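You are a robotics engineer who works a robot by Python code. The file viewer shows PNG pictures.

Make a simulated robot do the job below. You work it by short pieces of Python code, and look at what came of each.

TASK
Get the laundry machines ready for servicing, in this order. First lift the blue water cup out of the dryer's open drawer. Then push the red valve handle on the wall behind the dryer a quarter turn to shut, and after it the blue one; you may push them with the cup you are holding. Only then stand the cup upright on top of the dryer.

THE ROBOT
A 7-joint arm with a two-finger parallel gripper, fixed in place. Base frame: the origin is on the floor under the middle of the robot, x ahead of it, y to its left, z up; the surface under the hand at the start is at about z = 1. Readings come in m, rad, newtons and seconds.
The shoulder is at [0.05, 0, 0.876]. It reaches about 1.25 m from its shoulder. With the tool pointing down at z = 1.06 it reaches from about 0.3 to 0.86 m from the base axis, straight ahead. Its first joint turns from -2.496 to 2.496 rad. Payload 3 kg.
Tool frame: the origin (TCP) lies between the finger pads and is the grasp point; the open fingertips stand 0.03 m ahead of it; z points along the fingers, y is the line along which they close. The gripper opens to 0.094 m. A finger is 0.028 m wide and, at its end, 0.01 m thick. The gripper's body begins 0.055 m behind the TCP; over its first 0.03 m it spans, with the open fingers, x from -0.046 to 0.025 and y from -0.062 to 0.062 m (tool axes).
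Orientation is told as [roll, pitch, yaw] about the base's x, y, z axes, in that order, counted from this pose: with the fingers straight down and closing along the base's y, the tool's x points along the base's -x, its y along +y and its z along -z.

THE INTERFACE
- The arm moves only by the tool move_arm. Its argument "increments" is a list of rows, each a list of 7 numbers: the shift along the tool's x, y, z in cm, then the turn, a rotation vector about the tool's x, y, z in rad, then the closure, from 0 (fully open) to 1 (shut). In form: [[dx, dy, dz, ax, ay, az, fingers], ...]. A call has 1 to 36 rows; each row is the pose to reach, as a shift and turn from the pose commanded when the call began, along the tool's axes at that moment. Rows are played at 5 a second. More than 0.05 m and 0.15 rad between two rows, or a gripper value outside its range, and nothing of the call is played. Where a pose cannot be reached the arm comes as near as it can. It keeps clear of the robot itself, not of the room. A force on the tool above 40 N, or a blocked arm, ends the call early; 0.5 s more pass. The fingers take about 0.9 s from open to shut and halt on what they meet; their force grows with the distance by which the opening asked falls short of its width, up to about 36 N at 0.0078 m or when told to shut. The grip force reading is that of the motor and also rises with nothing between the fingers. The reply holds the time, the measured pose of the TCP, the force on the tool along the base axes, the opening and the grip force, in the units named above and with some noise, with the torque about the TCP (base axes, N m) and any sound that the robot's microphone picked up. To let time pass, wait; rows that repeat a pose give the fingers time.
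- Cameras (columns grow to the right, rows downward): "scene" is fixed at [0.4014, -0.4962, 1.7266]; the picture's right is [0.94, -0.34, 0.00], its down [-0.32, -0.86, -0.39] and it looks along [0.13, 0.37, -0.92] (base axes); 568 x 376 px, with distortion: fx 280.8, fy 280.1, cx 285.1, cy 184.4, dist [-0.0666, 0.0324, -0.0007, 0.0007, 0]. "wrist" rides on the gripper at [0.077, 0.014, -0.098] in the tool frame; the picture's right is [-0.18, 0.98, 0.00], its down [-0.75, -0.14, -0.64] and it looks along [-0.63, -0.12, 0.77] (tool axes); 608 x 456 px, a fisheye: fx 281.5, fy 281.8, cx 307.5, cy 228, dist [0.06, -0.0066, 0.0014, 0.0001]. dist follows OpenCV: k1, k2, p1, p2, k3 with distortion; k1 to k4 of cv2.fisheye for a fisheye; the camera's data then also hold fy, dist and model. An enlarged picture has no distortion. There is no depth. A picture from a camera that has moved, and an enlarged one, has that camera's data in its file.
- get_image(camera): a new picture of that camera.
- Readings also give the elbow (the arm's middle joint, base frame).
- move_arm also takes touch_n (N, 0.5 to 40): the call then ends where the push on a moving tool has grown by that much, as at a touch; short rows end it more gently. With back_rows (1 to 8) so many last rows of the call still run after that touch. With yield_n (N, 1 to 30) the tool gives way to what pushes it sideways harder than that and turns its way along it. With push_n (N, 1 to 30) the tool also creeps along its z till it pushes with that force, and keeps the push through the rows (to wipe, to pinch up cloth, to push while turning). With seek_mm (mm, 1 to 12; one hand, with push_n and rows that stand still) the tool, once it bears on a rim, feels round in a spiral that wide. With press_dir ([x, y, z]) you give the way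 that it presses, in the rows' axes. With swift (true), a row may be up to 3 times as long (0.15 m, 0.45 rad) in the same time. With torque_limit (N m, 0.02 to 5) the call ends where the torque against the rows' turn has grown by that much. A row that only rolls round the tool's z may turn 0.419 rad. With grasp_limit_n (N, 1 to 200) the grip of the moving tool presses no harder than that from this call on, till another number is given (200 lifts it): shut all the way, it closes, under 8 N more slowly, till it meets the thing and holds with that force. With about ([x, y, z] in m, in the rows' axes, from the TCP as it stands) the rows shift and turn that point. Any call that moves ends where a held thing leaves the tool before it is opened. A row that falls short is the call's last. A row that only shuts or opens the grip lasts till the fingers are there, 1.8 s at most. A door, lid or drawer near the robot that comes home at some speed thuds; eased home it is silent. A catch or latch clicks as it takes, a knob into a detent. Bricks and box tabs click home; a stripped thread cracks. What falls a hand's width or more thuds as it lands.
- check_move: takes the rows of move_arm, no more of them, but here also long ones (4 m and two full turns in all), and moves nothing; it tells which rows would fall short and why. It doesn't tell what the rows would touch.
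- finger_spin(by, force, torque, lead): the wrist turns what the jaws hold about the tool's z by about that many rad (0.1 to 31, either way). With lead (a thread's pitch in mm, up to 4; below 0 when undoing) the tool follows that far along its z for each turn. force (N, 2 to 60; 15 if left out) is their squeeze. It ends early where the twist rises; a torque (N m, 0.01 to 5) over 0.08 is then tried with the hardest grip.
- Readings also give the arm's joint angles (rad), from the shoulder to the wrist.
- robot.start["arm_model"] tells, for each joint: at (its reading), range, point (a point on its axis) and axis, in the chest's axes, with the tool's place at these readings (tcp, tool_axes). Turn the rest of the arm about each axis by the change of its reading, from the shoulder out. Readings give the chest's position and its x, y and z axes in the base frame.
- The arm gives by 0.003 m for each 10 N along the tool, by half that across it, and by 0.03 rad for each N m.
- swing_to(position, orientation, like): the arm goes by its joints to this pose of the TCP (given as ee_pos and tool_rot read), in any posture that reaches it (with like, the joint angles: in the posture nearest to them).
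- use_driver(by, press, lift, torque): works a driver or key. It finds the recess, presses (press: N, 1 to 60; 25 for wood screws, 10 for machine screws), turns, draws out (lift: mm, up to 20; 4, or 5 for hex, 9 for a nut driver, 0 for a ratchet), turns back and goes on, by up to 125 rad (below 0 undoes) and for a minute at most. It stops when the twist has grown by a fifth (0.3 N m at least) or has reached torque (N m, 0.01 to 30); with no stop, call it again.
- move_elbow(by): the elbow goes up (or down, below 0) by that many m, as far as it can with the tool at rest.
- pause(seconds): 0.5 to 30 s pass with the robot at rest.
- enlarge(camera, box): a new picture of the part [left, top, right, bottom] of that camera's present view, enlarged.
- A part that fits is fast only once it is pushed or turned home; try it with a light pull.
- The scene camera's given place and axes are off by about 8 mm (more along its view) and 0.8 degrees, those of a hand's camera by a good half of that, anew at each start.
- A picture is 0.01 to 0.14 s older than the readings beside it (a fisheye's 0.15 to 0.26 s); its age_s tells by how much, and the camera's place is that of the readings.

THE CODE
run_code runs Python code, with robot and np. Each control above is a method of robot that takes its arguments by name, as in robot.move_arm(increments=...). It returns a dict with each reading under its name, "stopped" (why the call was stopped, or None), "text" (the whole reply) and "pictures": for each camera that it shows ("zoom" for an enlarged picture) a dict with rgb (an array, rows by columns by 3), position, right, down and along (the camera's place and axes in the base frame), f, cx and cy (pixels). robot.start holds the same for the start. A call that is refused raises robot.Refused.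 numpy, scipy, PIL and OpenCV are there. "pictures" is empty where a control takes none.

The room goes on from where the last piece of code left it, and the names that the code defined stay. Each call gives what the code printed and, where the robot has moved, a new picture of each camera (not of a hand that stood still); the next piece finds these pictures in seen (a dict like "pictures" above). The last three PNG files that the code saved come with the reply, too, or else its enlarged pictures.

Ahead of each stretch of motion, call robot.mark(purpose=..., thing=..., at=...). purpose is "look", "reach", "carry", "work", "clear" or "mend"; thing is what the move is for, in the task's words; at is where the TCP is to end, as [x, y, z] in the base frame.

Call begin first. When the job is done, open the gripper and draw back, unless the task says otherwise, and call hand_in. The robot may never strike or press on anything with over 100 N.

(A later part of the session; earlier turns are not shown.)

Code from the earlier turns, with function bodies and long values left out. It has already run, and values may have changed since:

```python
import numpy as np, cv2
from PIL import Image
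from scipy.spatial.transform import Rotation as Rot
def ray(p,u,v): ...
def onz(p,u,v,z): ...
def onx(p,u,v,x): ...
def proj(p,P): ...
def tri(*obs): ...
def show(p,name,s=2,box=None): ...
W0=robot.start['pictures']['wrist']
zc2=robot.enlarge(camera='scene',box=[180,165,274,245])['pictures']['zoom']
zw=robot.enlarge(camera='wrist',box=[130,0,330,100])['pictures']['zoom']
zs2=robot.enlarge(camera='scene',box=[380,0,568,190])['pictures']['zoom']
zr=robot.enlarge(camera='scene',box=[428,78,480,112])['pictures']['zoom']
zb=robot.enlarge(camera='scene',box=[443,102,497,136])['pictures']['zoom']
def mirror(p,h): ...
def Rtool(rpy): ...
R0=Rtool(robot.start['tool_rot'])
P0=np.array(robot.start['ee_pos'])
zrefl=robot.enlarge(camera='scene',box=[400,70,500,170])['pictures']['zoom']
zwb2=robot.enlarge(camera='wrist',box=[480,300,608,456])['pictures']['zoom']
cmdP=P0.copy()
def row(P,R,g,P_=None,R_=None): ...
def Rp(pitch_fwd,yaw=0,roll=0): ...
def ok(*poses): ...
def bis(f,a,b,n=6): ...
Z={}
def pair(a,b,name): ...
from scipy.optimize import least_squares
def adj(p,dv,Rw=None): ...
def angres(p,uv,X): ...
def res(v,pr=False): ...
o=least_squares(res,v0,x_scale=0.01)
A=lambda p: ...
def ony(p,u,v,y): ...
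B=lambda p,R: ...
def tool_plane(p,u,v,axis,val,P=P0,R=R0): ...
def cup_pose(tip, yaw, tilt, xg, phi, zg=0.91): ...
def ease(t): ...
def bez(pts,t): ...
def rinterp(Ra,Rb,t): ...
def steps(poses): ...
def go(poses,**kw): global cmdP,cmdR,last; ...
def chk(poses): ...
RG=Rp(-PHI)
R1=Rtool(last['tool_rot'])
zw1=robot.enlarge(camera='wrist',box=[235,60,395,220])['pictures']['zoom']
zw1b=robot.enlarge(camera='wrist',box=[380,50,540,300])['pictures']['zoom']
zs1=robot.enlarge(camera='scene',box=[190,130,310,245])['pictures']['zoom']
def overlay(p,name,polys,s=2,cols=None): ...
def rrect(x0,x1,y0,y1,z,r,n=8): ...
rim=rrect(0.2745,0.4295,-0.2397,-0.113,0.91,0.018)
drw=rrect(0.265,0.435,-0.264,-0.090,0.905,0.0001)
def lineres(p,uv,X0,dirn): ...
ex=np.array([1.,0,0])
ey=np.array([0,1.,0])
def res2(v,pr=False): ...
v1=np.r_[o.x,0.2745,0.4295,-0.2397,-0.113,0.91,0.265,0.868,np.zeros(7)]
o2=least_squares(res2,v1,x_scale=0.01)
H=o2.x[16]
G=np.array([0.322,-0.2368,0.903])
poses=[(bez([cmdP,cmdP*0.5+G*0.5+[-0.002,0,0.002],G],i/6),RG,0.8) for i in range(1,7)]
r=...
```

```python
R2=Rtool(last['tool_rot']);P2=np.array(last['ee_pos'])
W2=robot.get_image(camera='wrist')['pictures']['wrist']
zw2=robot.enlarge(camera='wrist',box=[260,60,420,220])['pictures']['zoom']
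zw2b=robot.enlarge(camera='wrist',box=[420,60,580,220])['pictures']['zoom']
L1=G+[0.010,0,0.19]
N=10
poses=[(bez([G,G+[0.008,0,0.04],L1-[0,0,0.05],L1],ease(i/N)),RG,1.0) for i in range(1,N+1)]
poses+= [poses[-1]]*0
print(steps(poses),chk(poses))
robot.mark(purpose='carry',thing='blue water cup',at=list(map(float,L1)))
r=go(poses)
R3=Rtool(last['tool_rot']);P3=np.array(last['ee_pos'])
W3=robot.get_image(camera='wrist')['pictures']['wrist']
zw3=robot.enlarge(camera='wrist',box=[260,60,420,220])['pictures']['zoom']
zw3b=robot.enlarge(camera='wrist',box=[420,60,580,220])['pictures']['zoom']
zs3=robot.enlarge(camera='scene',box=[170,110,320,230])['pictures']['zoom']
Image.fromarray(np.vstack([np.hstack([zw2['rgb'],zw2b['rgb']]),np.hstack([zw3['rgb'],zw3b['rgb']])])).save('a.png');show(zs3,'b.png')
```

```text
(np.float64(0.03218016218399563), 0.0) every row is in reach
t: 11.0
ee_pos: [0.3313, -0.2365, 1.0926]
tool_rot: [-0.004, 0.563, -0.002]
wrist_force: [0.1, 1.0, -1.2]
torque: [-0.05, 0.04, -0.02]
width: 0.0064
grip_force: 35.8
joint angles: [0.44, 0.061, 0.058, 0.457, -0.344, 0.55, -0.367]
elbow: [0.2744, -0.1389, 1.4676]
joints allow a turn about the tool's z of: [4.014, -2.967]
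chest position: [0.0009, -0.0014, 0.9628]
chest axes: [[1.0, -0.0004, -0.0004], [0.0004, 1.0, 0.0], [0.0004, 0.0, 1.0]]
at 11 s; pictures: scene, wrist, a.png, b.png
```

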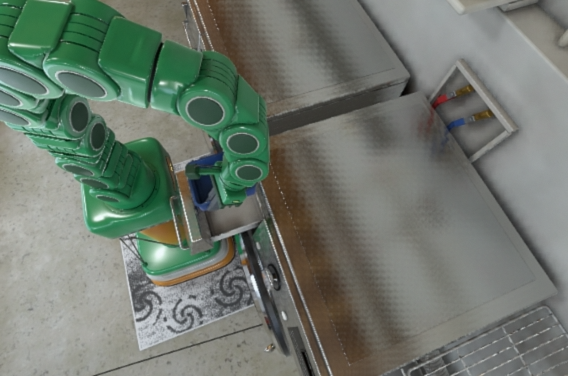

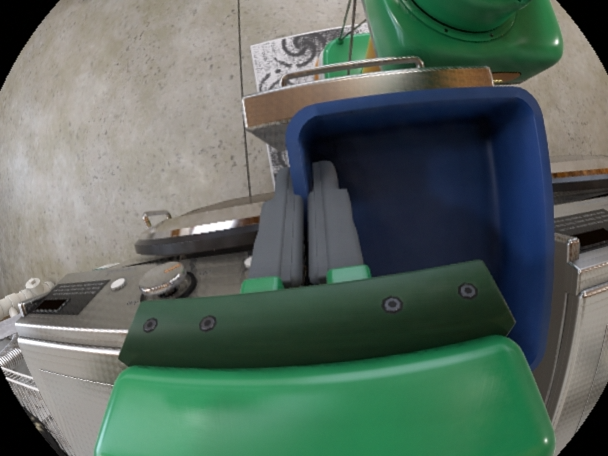

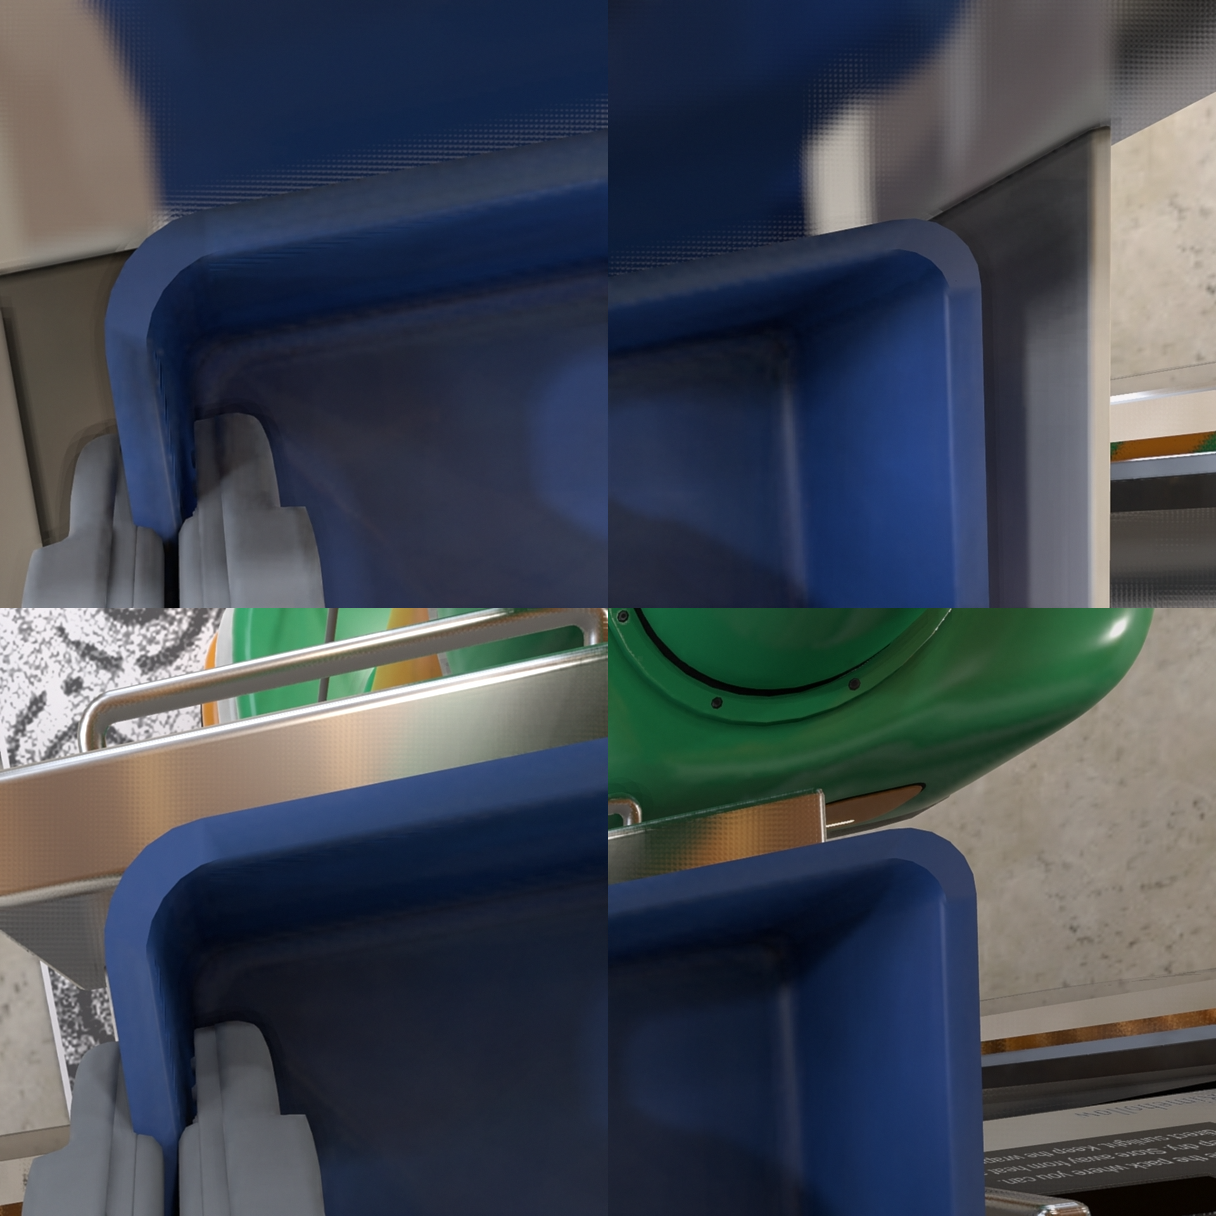

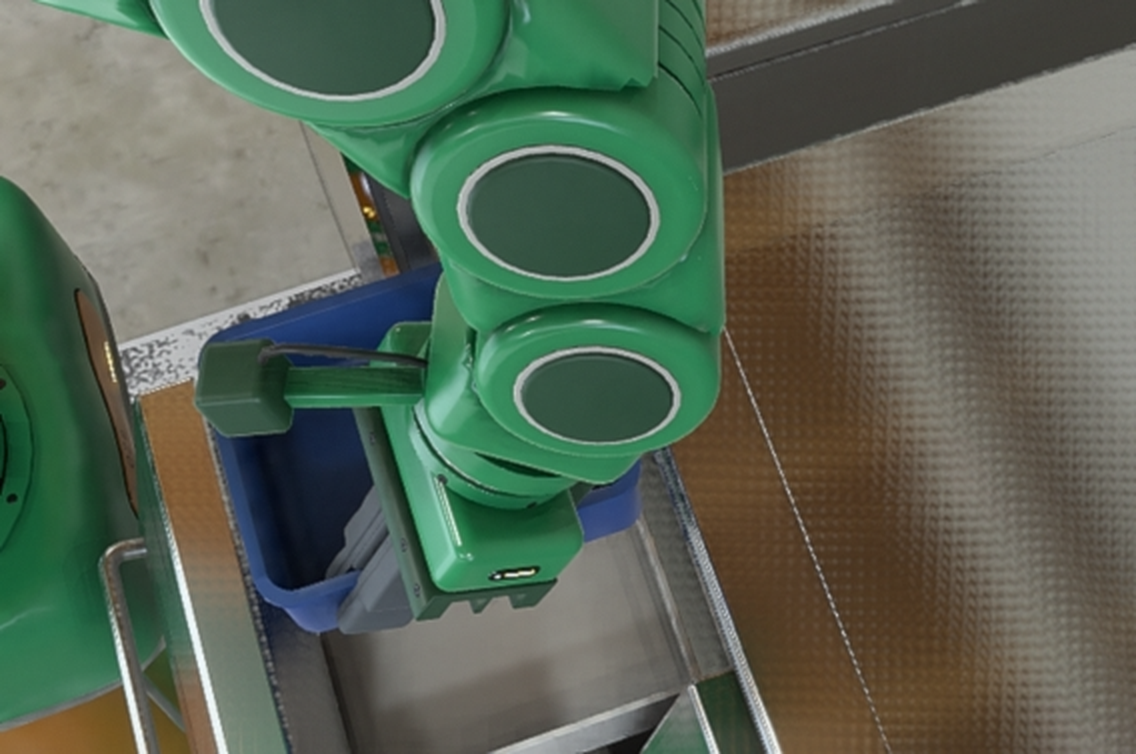

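```python
cx0,cx1,cy0,cy1,ch,xf,fl=o2.x[28:35]; cps=o2.x[21]+o2.x[41]
cen=np.array([0.35,-0.176,0]);Rc=Rot.from_euler('z',cps).as_matrix()
rimW=(rrect(cx0,cx1,cy0,cy1,ch,0.016)-cen)@Rc.T+cen
botW=(rrect(cx0+0.002,cx1-0.002,cy0+0.002,cy1-0.002,fl,0.014)-cen)@Rc.T+cen
rimT=(rimW-P2)@R2; botT=(botW-P2)@R2
overlay(B(zw3,R3),'t1.png',[rimT@R3.T+P3],1);overlay(B(zw3b,R3),'t2.png',[rimT@R3.T+P3],1)
Image.fromarray(np.hstack([np.array(Image.open('t1.png')),np.array(Image.open('t2.png'))])).save('a.png')
overlay(B(W3,R3),'b.png',[rimT@R3.T+P3])
overlay(A(zs3),'c.png',[rimT@R3.T+P3,botT@R3.T+P3])
for a,b in (((508,220),(335,437)),((637,395),(438,597))):
    print(tri((A(zrefl),a[0]/2,a[1]/2),(mirror(A(zrefl),H),b[0]/2,b[1]/2)))
XH=1.049
for nm,p,pts in (('red',A(zr),dict(bolt=(505,373),tipL=(201,440),tipR=(240,560))),('blue',A(zb),dict(bolt=(553,387),tipL=(222,420),tipR=(260,540)))):
    for n,(u,v) in pts.items(): print(nm,n,onx(p,u/2,v/2,XH-(0.003 if n=='bolt' else 0)))
```

```text
(array([ 1.0492, -0.1479,  1.0742]), [0.0004, 0.0004])
(array([ 1.0488, -0.2392,  1.0751]), [0.0009, 0.0009])
red bolt [ 1.046  -0.164   1.1106]
red tipL [ 1.049 -0.132  1.06 ]
red tipR [ 1.049  -0.1491  1.0531]
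blue bolt [ 1.046  -0.2542  1.1102]
blue tipL [ 1.049  -0.2223  1.0592]
blue tipR [ 1.049  -0.2394  1.0521]
at 11 s; pictures: a.png, b.png, c.png
```

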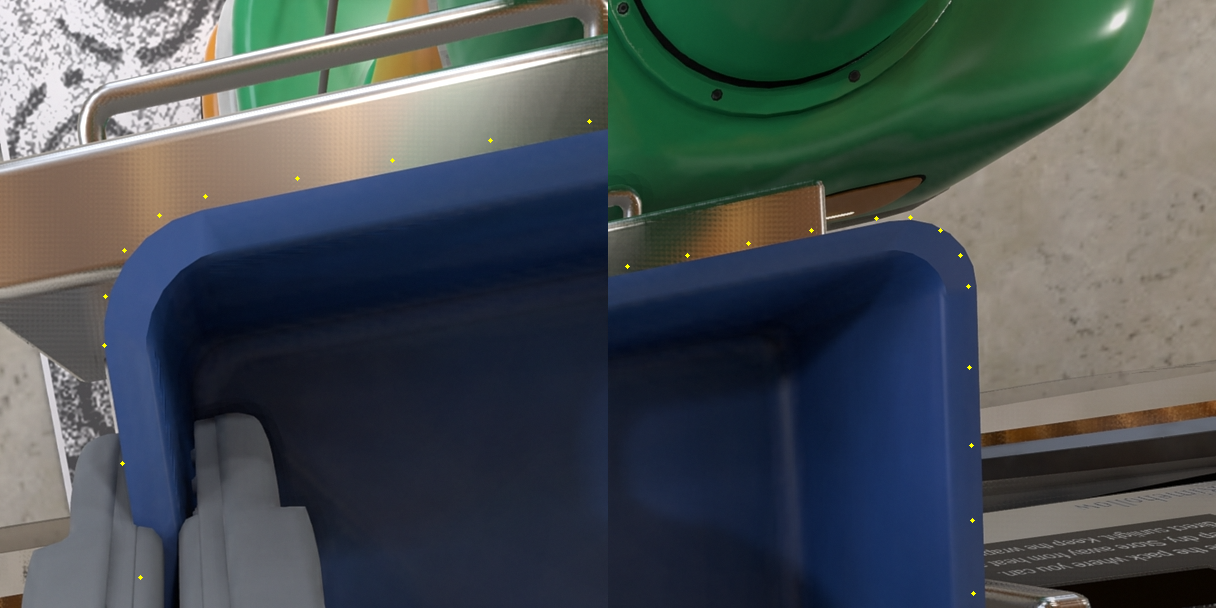

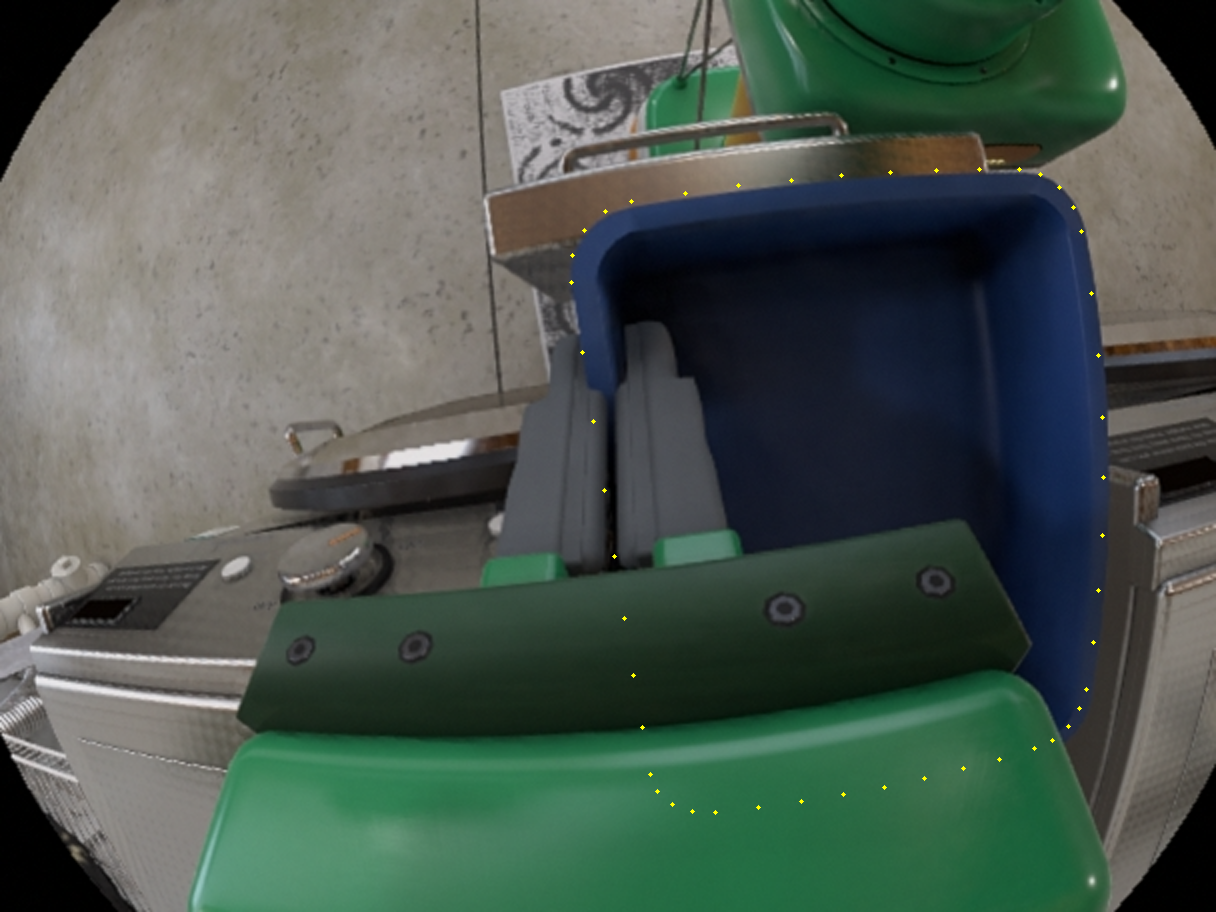

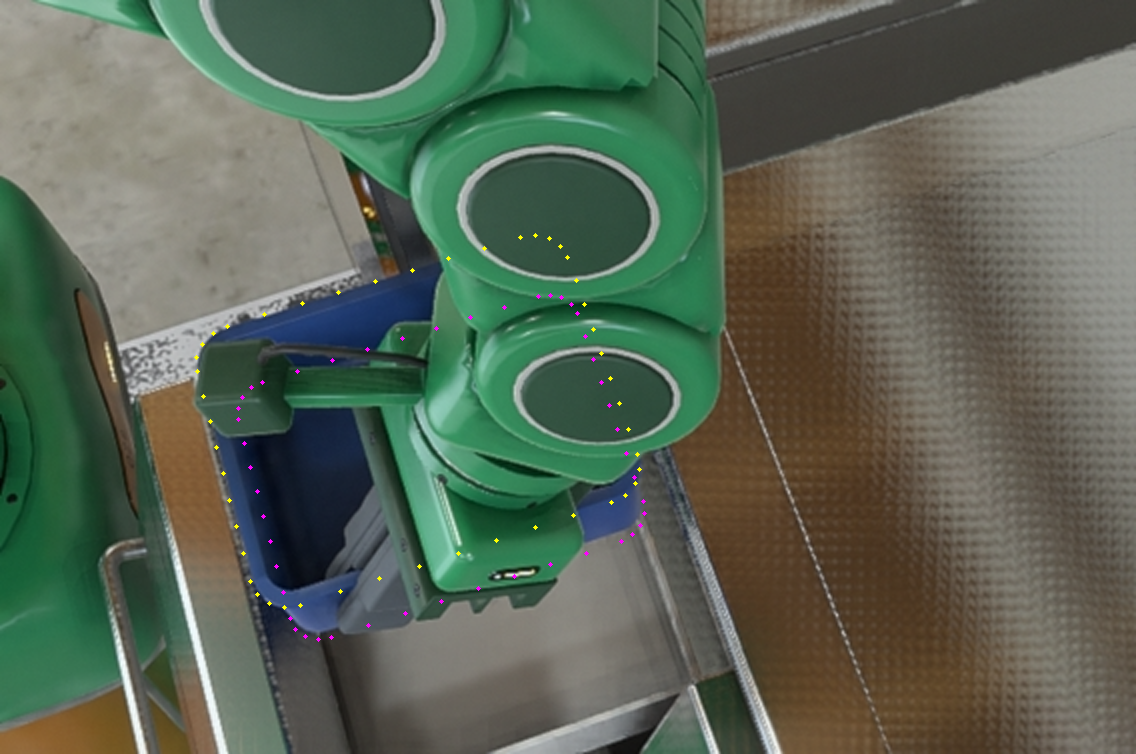

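```python
RGa=R2.copy()   # tool attitude at which the cup is level
def Rcup(yaw,tilt):
    az=np.radians(-13); ax=np.array([np.sin(az),-np.cos(az),0])
    return Rot.from_rotvec(ax*np.radians(tilt)).as_matrix()@Rot.from_euler('z',yaw,degrees=True).as_matrix()@RG
ccT=(np.array([cx0+0.016+0.001,cy1-0.016+0.001,ch])-P2)@R2    # centre of the pushing corner's rounding, on the rim
def pose_c(tipx,y,z,tilt=4,yaw=-157):
    R=Rcup(yaw,tilt); return np.array([tipx-0.016,y,z])-R@ccT,R
def low(P,R): return (botT@R.T+P)[:,2].min()
for tilt in (3,4,5,6):
    for y in (-0.09,-0.2,-0.29):
        def f(x):
            P,R=pose_c(x,y,1.08,tilt); return ok(([0.6,-0.2,1.12],Rcup(-80,0)),(P-[0.1,0,0],R),(P,R))[0]
        print(tilt,y,bis(f,1.03,1.126,5),round(low(*pose_c(1.068,y,1.075,tilt)),4))
def wcam(P,R):
    q=dict(W0);q['position']=P+R@(R0.T@(W0['position']-P0))
    for k in('right','down','along'): q[k]=R@R0.T@W0[k]
    return q
VP=np.array([[1.046,-0.164,1.11],[1.049,-0.14,1.056],[1.046,-0.254,1.11],[1.049,-0.23,1.056]])
for st in ((1.0,-0.09,1.085),(1.03,-0.085,1.08),(1.068,-0.1,1.075),(1.068,-0.19,1.08)):
    P,R=pose_c(*st,3);print(st,P,proj(wcam(P,R),VP).round().tolist())
```

```text
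3 -0.09 1.1079999999999999 1.0168
3 -0.2 1.093 1.0168
3 -0.29 1.0719999999999998 1.0168
4 -0.09 1.1109999999999998 1.0139
4 -0.2 1.0989999999999998 1.0139
4 -0.29 1.0749999999999997 1.0139
5 -0.09 1.117 1.011
5 -0.2 1.1019999999999999 1.011
5 -0.29 1.081 1.011
6 -0.09 1.1199999999999999 1.0081
6 -0.2 1.1079999999999999 1.0081
6 -0.29 1.0839999999999999 1.0081
(1.0, -0.09, 1.085) [ 0.9091 -0.0033  1.0773] [[649.0, 60.0], [562.0, 67.0], [709.0, 126.0], [637.0, 120.0]]
(1.03, -0.085, 1.08) [0.9391 0.0017 1.0723] [[664.0, 109.0], [571.0, 108.0], [717.0, 169.0], [644.0, 157.0]]
(1.068, -0.1, 1.075) [ 0.9771 -0.0133  1.0673] [[657.0, 167.0], [554.0, 155.0], [713.0, 219.0], [634.0, 200.0]]
(1.068, -0.19, 1.08) [ 0.9771 -0.1033  1.0723] [[513.0, 85.0], [412.0, 103.0], [648.0, 168.0], [549.0, 156.0]]
at 11 s; pictures: scene, wrist
```

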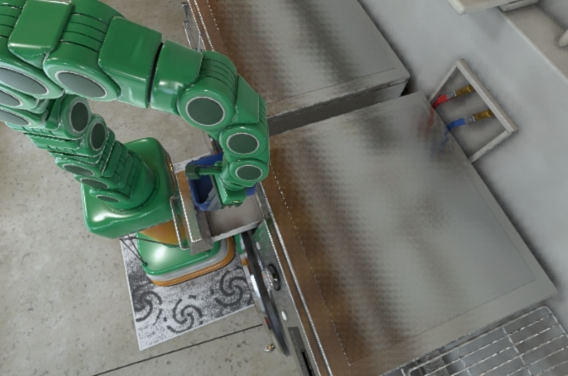

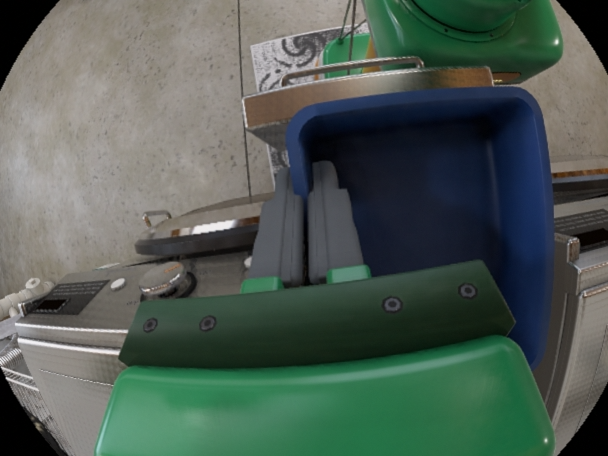

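```python
zsh=robot.enlarge(camera='scene',box=[430,0,568,92])['pictures']['zoom'];show(zsh,'a.png')
a=A(zs2)
for x in (0.85,0.9,0.95,1.0,1.05): print('shelf corner',onx(a,675/2,55/2,x))
for x in (1.10,1.12): print('ledge',onx(a,850/2,65/2,x),onx(a,1130/2,365/2,x))
for x in (1.15,1.2,1.25): print('bracket',onx(a,980/2,12/2,x))
zwsh=robot.enlarge(camera='wrist',box=[400,300,608,456])['pictures']['zoom'];show(zwsh,'b.png',1)
```

```text
shelf corner [ 0.85   -0.1832  1.4165]
shelf corner [ 0.9    -0.1478  1.381 ]
shelf corner [ 0.95   -0.1124  1.3454]
shelf corner [ 1.     -0.077   1.3099]
shelf corner [ 1.05   -0.0416  1.2743]
ledge [ 1.1    -0.1146  1.3053] [ 1.1    -0.3475  1.3009]
ledge [ 1.12   -0.1036  1.293 ] [ 1.12   -0.3432  1.2885]
bracket [ 1.15   -0.1301  1.3353]
bracket [ 1.2    -0.1053  1.3085]
bracket [ 1.25   -0.0806  1.2818]
at 11 s; pictures: a.png, b.png
```

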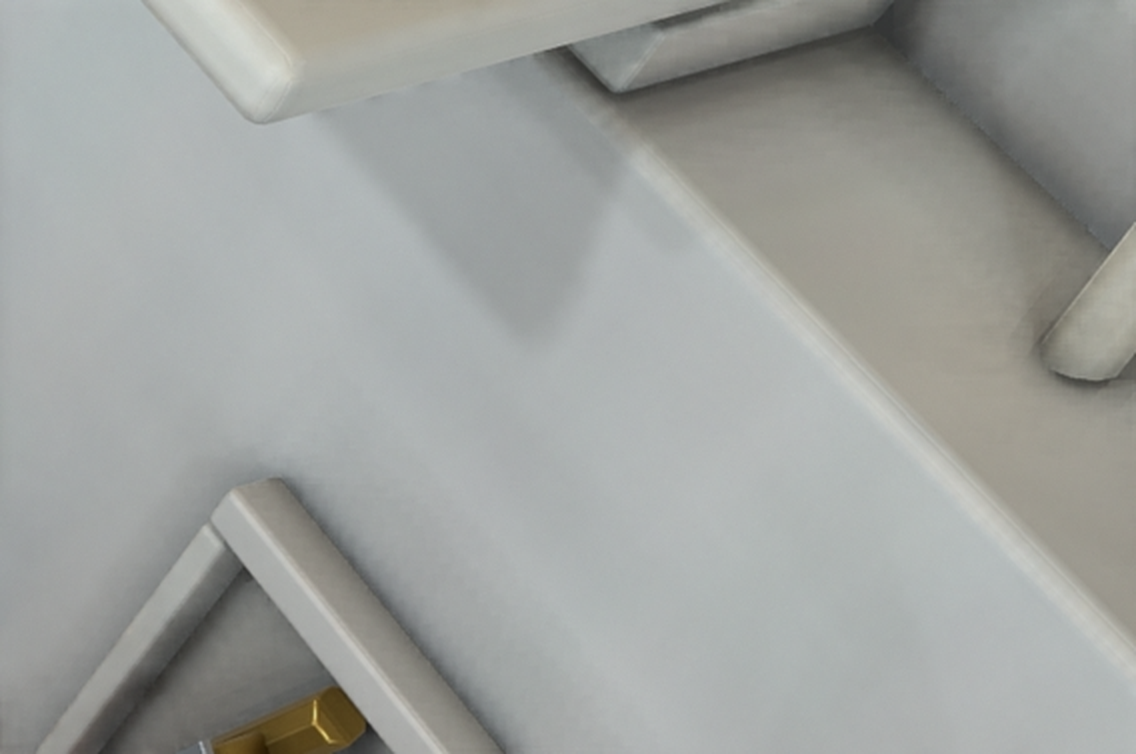

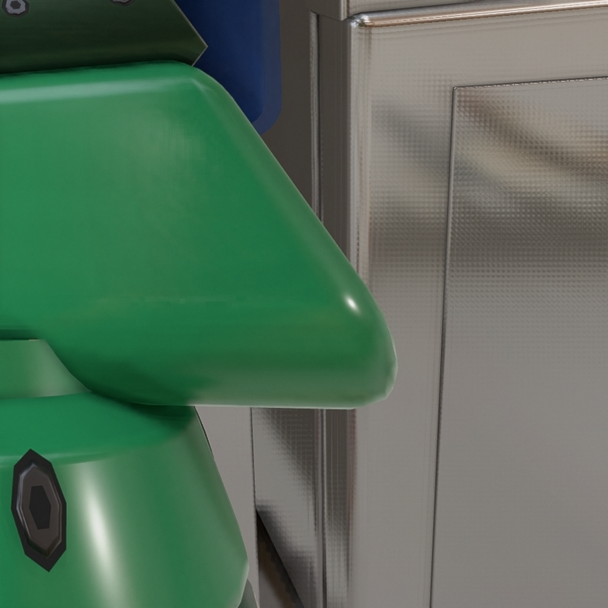

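```python
def xz_cross(p1,uv1,p2,uv2):
    o1,d1=ray(p1,*uv1);o2_,d2=ray(p2,*uv2)
    t=np.linalg.solve(np.array([[d1[0],-d2[0]],[d1[2],-d2[2]]]),(o2_-o1)[[0,2]]);return o1+t[0]*d1,o2_+t[1]*d2
print(xz_cross(A(zsh),(125,61),B(zwb2,R0),(480,232)))
print(xz_cross(A(zsh),(148,32),B(zwb2,R0),(480,288)))
PS,RS=pose_c(1.02,-0.112,1.082,3)
print(PS,[PS-RS[:,2]*d for d in (0.135,0.195)])
def trap(t,a=0.25):
    v=1/(1-a)
    return v*t*t/(2*a) if t<a else (1-v*(1-t)**2/(2*a) if t>1-a else v*(t-a/2))
N=27;poses=[]
for i in range(1,N+1):
    t=trap(i/N);s=trap(i/N,0.2)
    poses.append((bez([cmdP,cmdP+[0.10,0.0,0.04],PS+[-0.22,-0.08,0.04],PS],t),Rcup(-157*s,3*ease(max(0,2*s-1))),1.0))
print(steps(poses),chk(poses),min(low(P,R) for P,R,g in poses))
```

```text
(array([ 0.9843, -0.0848,  1.3157]), array([0.9843, 0.3859, 1.3157]))
(array([ 0.9638, -0.102 ,  1.3482]), array([0.9638, 0.333 , 1.3482]))
[ 0.9291 -0.0253  1.0743] [array([ 0.8574, -0.0519,  1.1856]), array([ 0.8256, -0.0637,  1.2351])]
(np.float64(0.037564510844565836), 0.1270641148057658) every row is in reach 1.0238001713437064
at 11 s; pictures: scene, wrist
```

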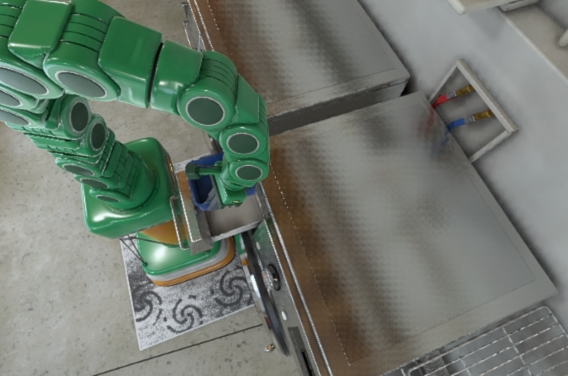

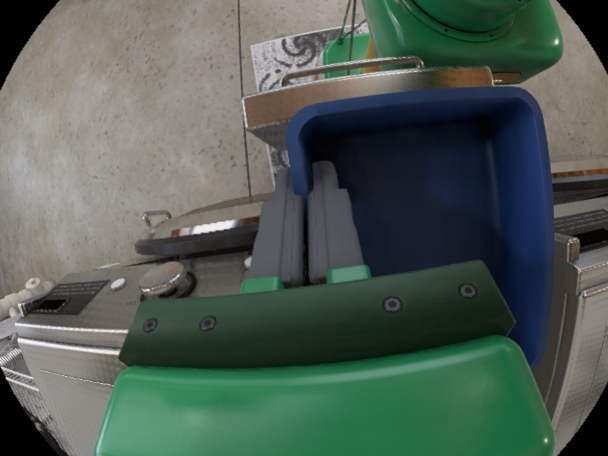

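```python
robot.mark(purpose='reach',thing='red valve handle',at=list(map(float,pose_c(1.067,-0.105,1.075,3)[0])))
r=go(poses)
R4=Rtool(last['tool_rot']);P4=np.array(last['ee_pos'])
W4=robot.get_image(camera='wrist')['pictures']['wrist']
zw4=robot.enlarge(camera='wrist',box=[468,0,608,140])['pictures']['zoom']
zs4=robot.enlarge(camera='scene',box=[380,50,530,150])['pictures']['zoom']
overlay(B(zw4,R4),'a.png',[rimT@R4.T+P4,VP]);overlay(A(zs4),'b.png',[rimT@R4.T+P4,VP,botT@R4.T+P4])
```

```text
t: 16.9
ee_pos: [0.9278, -0.0254, 1.0739]
tool_rot: [0.04, 0.599, -2.717]
wrist_force: [-0.6, -0.1, -0.8]
torque: [0.03, 0.0, 0.0]
width: 0.0064
grip_force: 36.0
joint angles: [0.323, 0.295, -0.147, 0.188, 0.501, 0.319, 2.508]
elbow: [0.5382, -0.057, 1.3244]
joints allow a turn about the tool's z of: [0.349, -5.934]
chest position: [0.0013, -0.0014, 0.9628]
chest axes: [[1.0, -0.0004, -0.0007], [0.0004, 1.0, 0.0], [0.0007, 0.0, 1.0]]
at 17 s; pictures: scene, wrist, a.png, b.png
```

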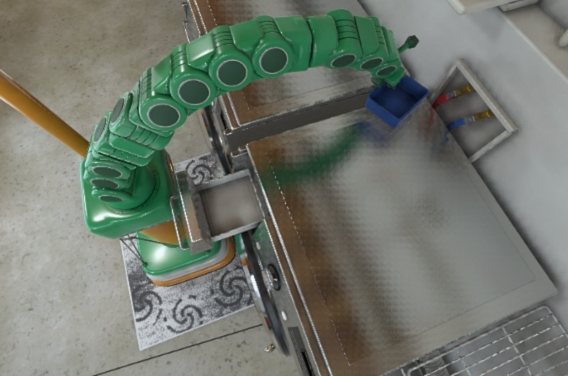

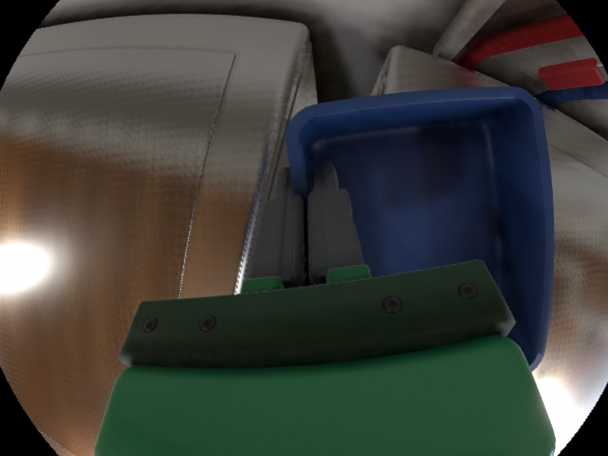

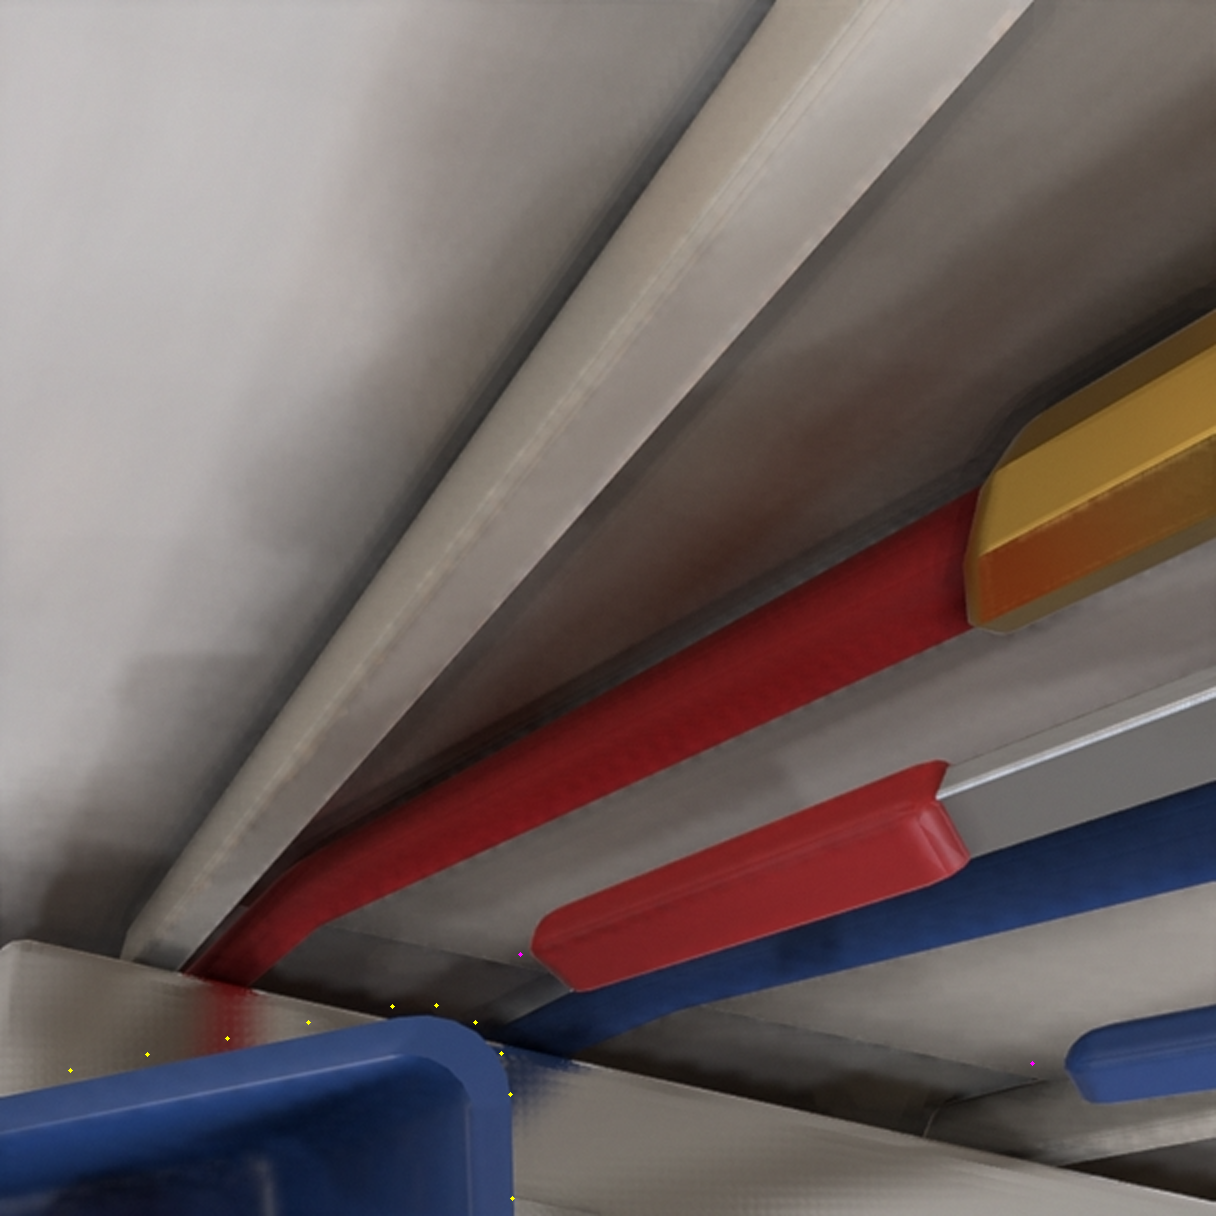

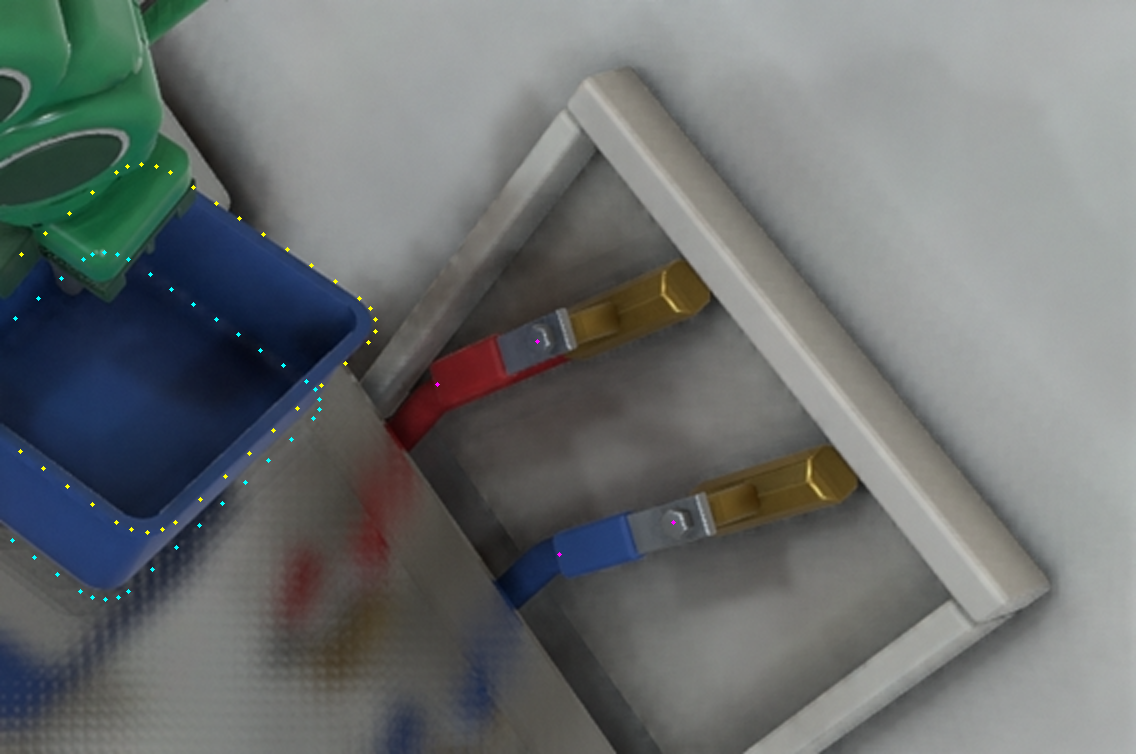

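```python
w=B(zw4,R4)
T={}
for n,p,a,b in [('r tipL',zr,(204,442),(535,950)),('r tipR',zr,(241,557),(577,990)),('r slvL',zr,(368,364),(912,826)),('r slvR',zr,(402,487),(943,879)),
                ('b tipL',zb,(224,421),(1067,1068)),('b tipR',zb,(260,537),(1090,1101)),('cup corner',zs4,(370,322),(474,1032)),
                ('body low front',zr,(590,415),(985,605)),('dryer corner',Z['BL'],(445,1026-754),(15,941))]:
    T[n]=tri((A(p),a[0]/2,a[1]/2),(w,b[0]/2,b[1]/2));print(n,T[n])
cc=P4+R4@ccT;print('model corner centre',cc,'tip',(rimT@R4.T+P4)[np.argmax((rimT@R4.T+P4)[:,0])])
print('sleeve back',ony(w,945/2,762/2,T['r slvL'][0][1]-0.001))
print('wrist onz corner',onz(w,474/2,1032/2,cc[2]))
zw4b=robot.enlarge(camera='wrist',box=[540,0,608,200])['pictures']['zoom'];show(zw4b,'a.png')
```

```text
r tipL (array([ 1.0434, -0.1355,  1.0654]), [0.0004, 0.0004])
r tipR (array([ 1.0446, -0.151 ,  1.0575]), [0.0005, 0.0005])
r slvL (array([ 1.0415, -0.1493,  1.0975]), [0.0006, 0.0006])
r slvR (array([ 1.0433, -0.1645,  1.0891]), [0.0001, 0.0001])
b tipL (array([ 1.0435, -0.2248,  1.0643]), [0.0005, 0.0005])
b tipR (array([ 1.0444, -0.2408,  1.0569]), [0.0003, 0.0003])
cup corner (array([ 1.0162, -0.1175,  1.0824]), [0.0005, 0.0005])
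body low front (array([ 1.08  , -0.1605,  1.0852]), [0.0004, 0.0004])
dryer corner (array([ 1.0679, -0.0562,  1.0001]), [0.0011, 0.0011])
model corner centre [ 1.0029 -0.112   1.0817] tip [ 1.0193 -0.111   1.0825]
sleeve back [ 1.0489 -0.1503  1.0969]
wrist onz corner [ 1.0172 -0.1182  1.0817]
at 17 s; pictures: a.png
```

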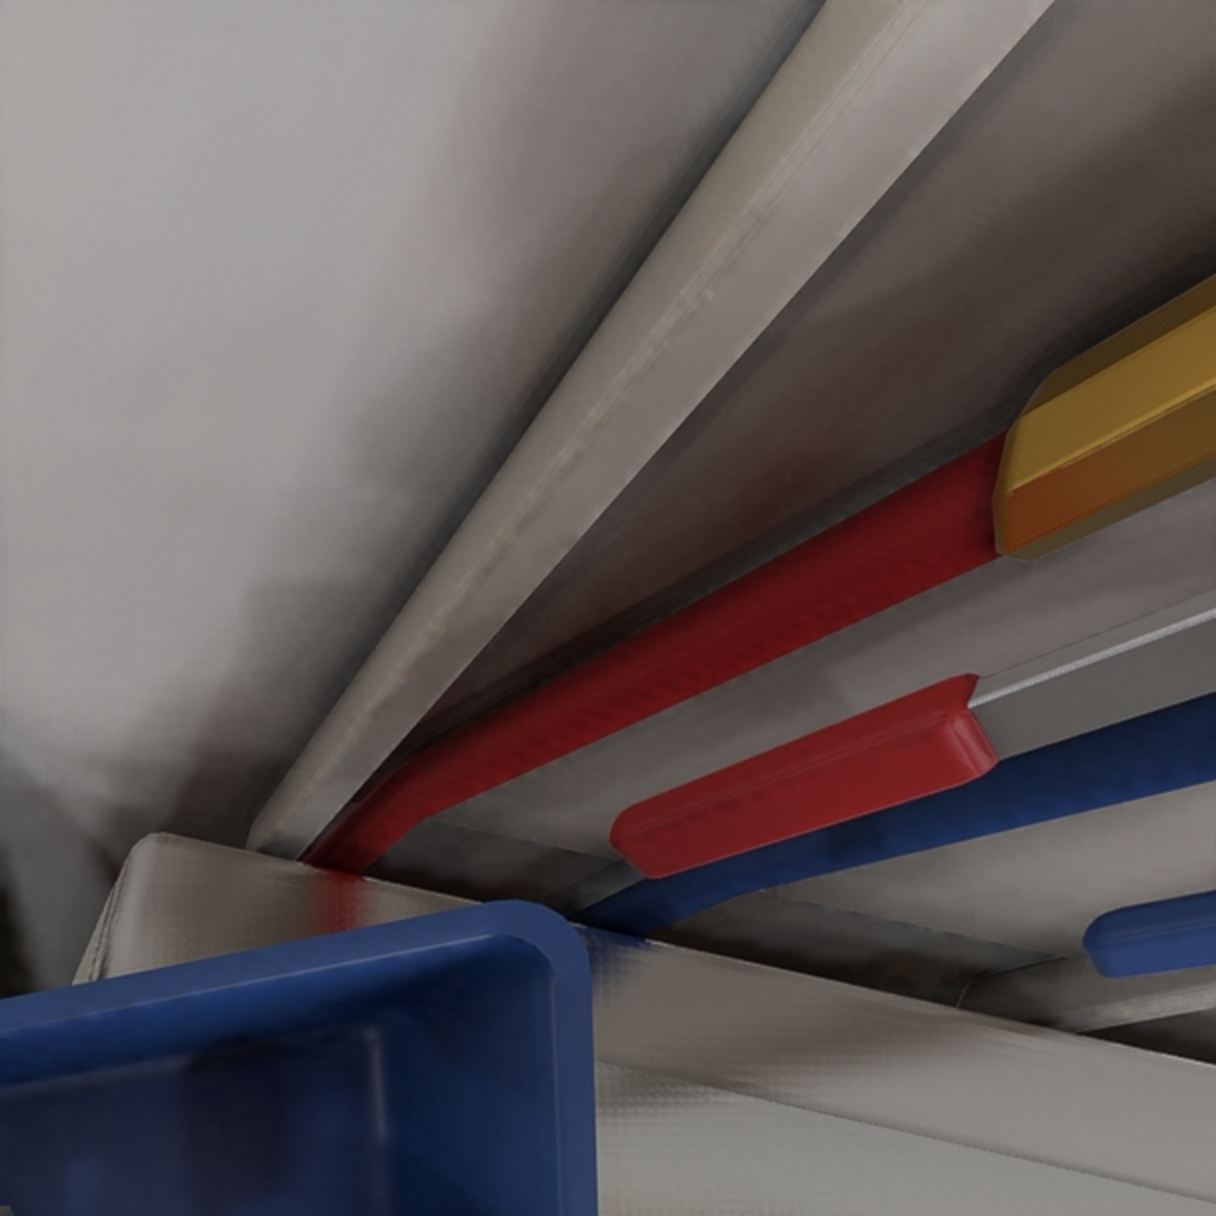

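```python
YR,YB,ZP=-0.1675,-0.257,1.116
def cpose(ycontact,z,tilt=3,tipx=1.066): 
    P,R=pose_c(tipx,ycontact+0.020,z,tilt);return (P,R,1.0)
Pi,Ri,_=cpose(-0.125,1.074)
poses=[(bez([cmdP,cmdP+[0.02,0.007,-0.006],Pi],ease(i/4)),Ri,1.0) for i in range(1,5)]
print(chk(poses),low(Pi,Ri))
r=go(poses)
def arc(y0,th,rho=0.048):
    th=np.radians(th);return y0+rho*np.sin(th)+0.009*np.cos(th), ZP-rho*np.cos(th)+0.009*np.sin(th)
pts=[(y,1.074) for y in np.arange(-0.129,-0.190,-0.004)]+[arc(YR,th) for th in (-43,-47,-51,-54,-57,-60,-62,-64,-66,-68,-70)]
poses=[cpose(*p) for p in pts]
print(len(poses),np.array(pts)[-13:].tolist(),chk(poses))
robot.mark(purpose='work',thing='red valve handle',at=list(map(float,poses[-1][0])))
r=go(poses,touch_n=7)
def look(tag=''):
    global Rn,Pn,zwn,zsn,Wn
    Rn=Rtool(last['tool_rot']);Pn=np.array(last['ee_pos'])
    Wn=robot.get_image(camera='wrist')['pictures']['wrist']
    zwn=robot.enlarge(camera='wrist',box=[420,10,608,198])['pictures']['zoom']
    zsn=robot.enlarge(camera='scene',box=[410,70,520,150])['pictures']['zoom']
    overlay(B(zwn,Rn),'a.png',[rimT@Rn.T+Pn]);show(zsn,'b.png')
    print('corner centre',Pn+Rn@ccT)
look()
```

```text
every row is in reach 1.0158001713437064
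t: 18.8
ee_pos: [0.9728, -0.0189, 1.0632]
tool_rot: [0.038, 0.599, -2.718]
wrist_force: [-0.9, -0.6, -0.2]
torque: [0.04, 0.01, 0.03]
width: 0.0064
grip_force: 35.7
joint angles: [0.354, 0.36, -0.169, 0.094, 0.405, 0.37, 2.641]
elbow: [0.5708, -0.0641, 1.2791]
joints allow a turn about the tool's z of: [0.349, -5.76]
chest position: [0.0013, -0.0014, 0.9628]
chest axes: [[1.0, -0.0004, -0.0007], [0.0004, 1.0, 0.0], [0.0007, 0.0, 1.0]]
27 [[-0.18500000000000005, 1.074], [-0.18900000000000006, 1.074], [-0.19365373796842741, 1.0747570370817174], [-0.19646699243715768, 1.0766818954024278], [-0.19913912263048608, 1.078798307576495], [-0.20104274845936523, 1.0805051549405869], [-0.20285443594624514, 1.0823092912077699], [-0.20456921938165307, 1.08420577136594], [-0.20565624039215546, 1.085518836650547], [-0.20669677390125835, 1.0868690385374318], [-0.20768955217916266, 1.0882547320135783], [-0.2086333656784626, 1.0896742288249353], [-0.2095270645077926, 1.0911257995332948]] every row is in reach
t: 24.7
ee_pos: [0.9745, -0.1004, 1.0781]
tool_rot: [0.019, 0.591, -2.724]
wrist_force: [-1.3, 2.9, -5.1]
torque: [0.42, 0.26, 0.09]
width: 0.007
grip_force: 36.2
joint angles: [0.374, 0.384, -0.106, 0.049, 0.398, 0.424, 2.553]
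elbow: [0.5806, -0.1226, 1.268]
joints allow a turn about the tool's z of: [0.524, -5.76]
chest position: [0.0013, -0.0013, 0.9628]
chest axes: [[1.0, -0.0003, -0.0008], [0.0003, 1.0, 0.0], [0.0008, 0.0, 1.0]]
corner centre [ 1.0501 -0.1867  1.0838]
at 25 s; pictures: scene, wrist, a.png, b.png
```

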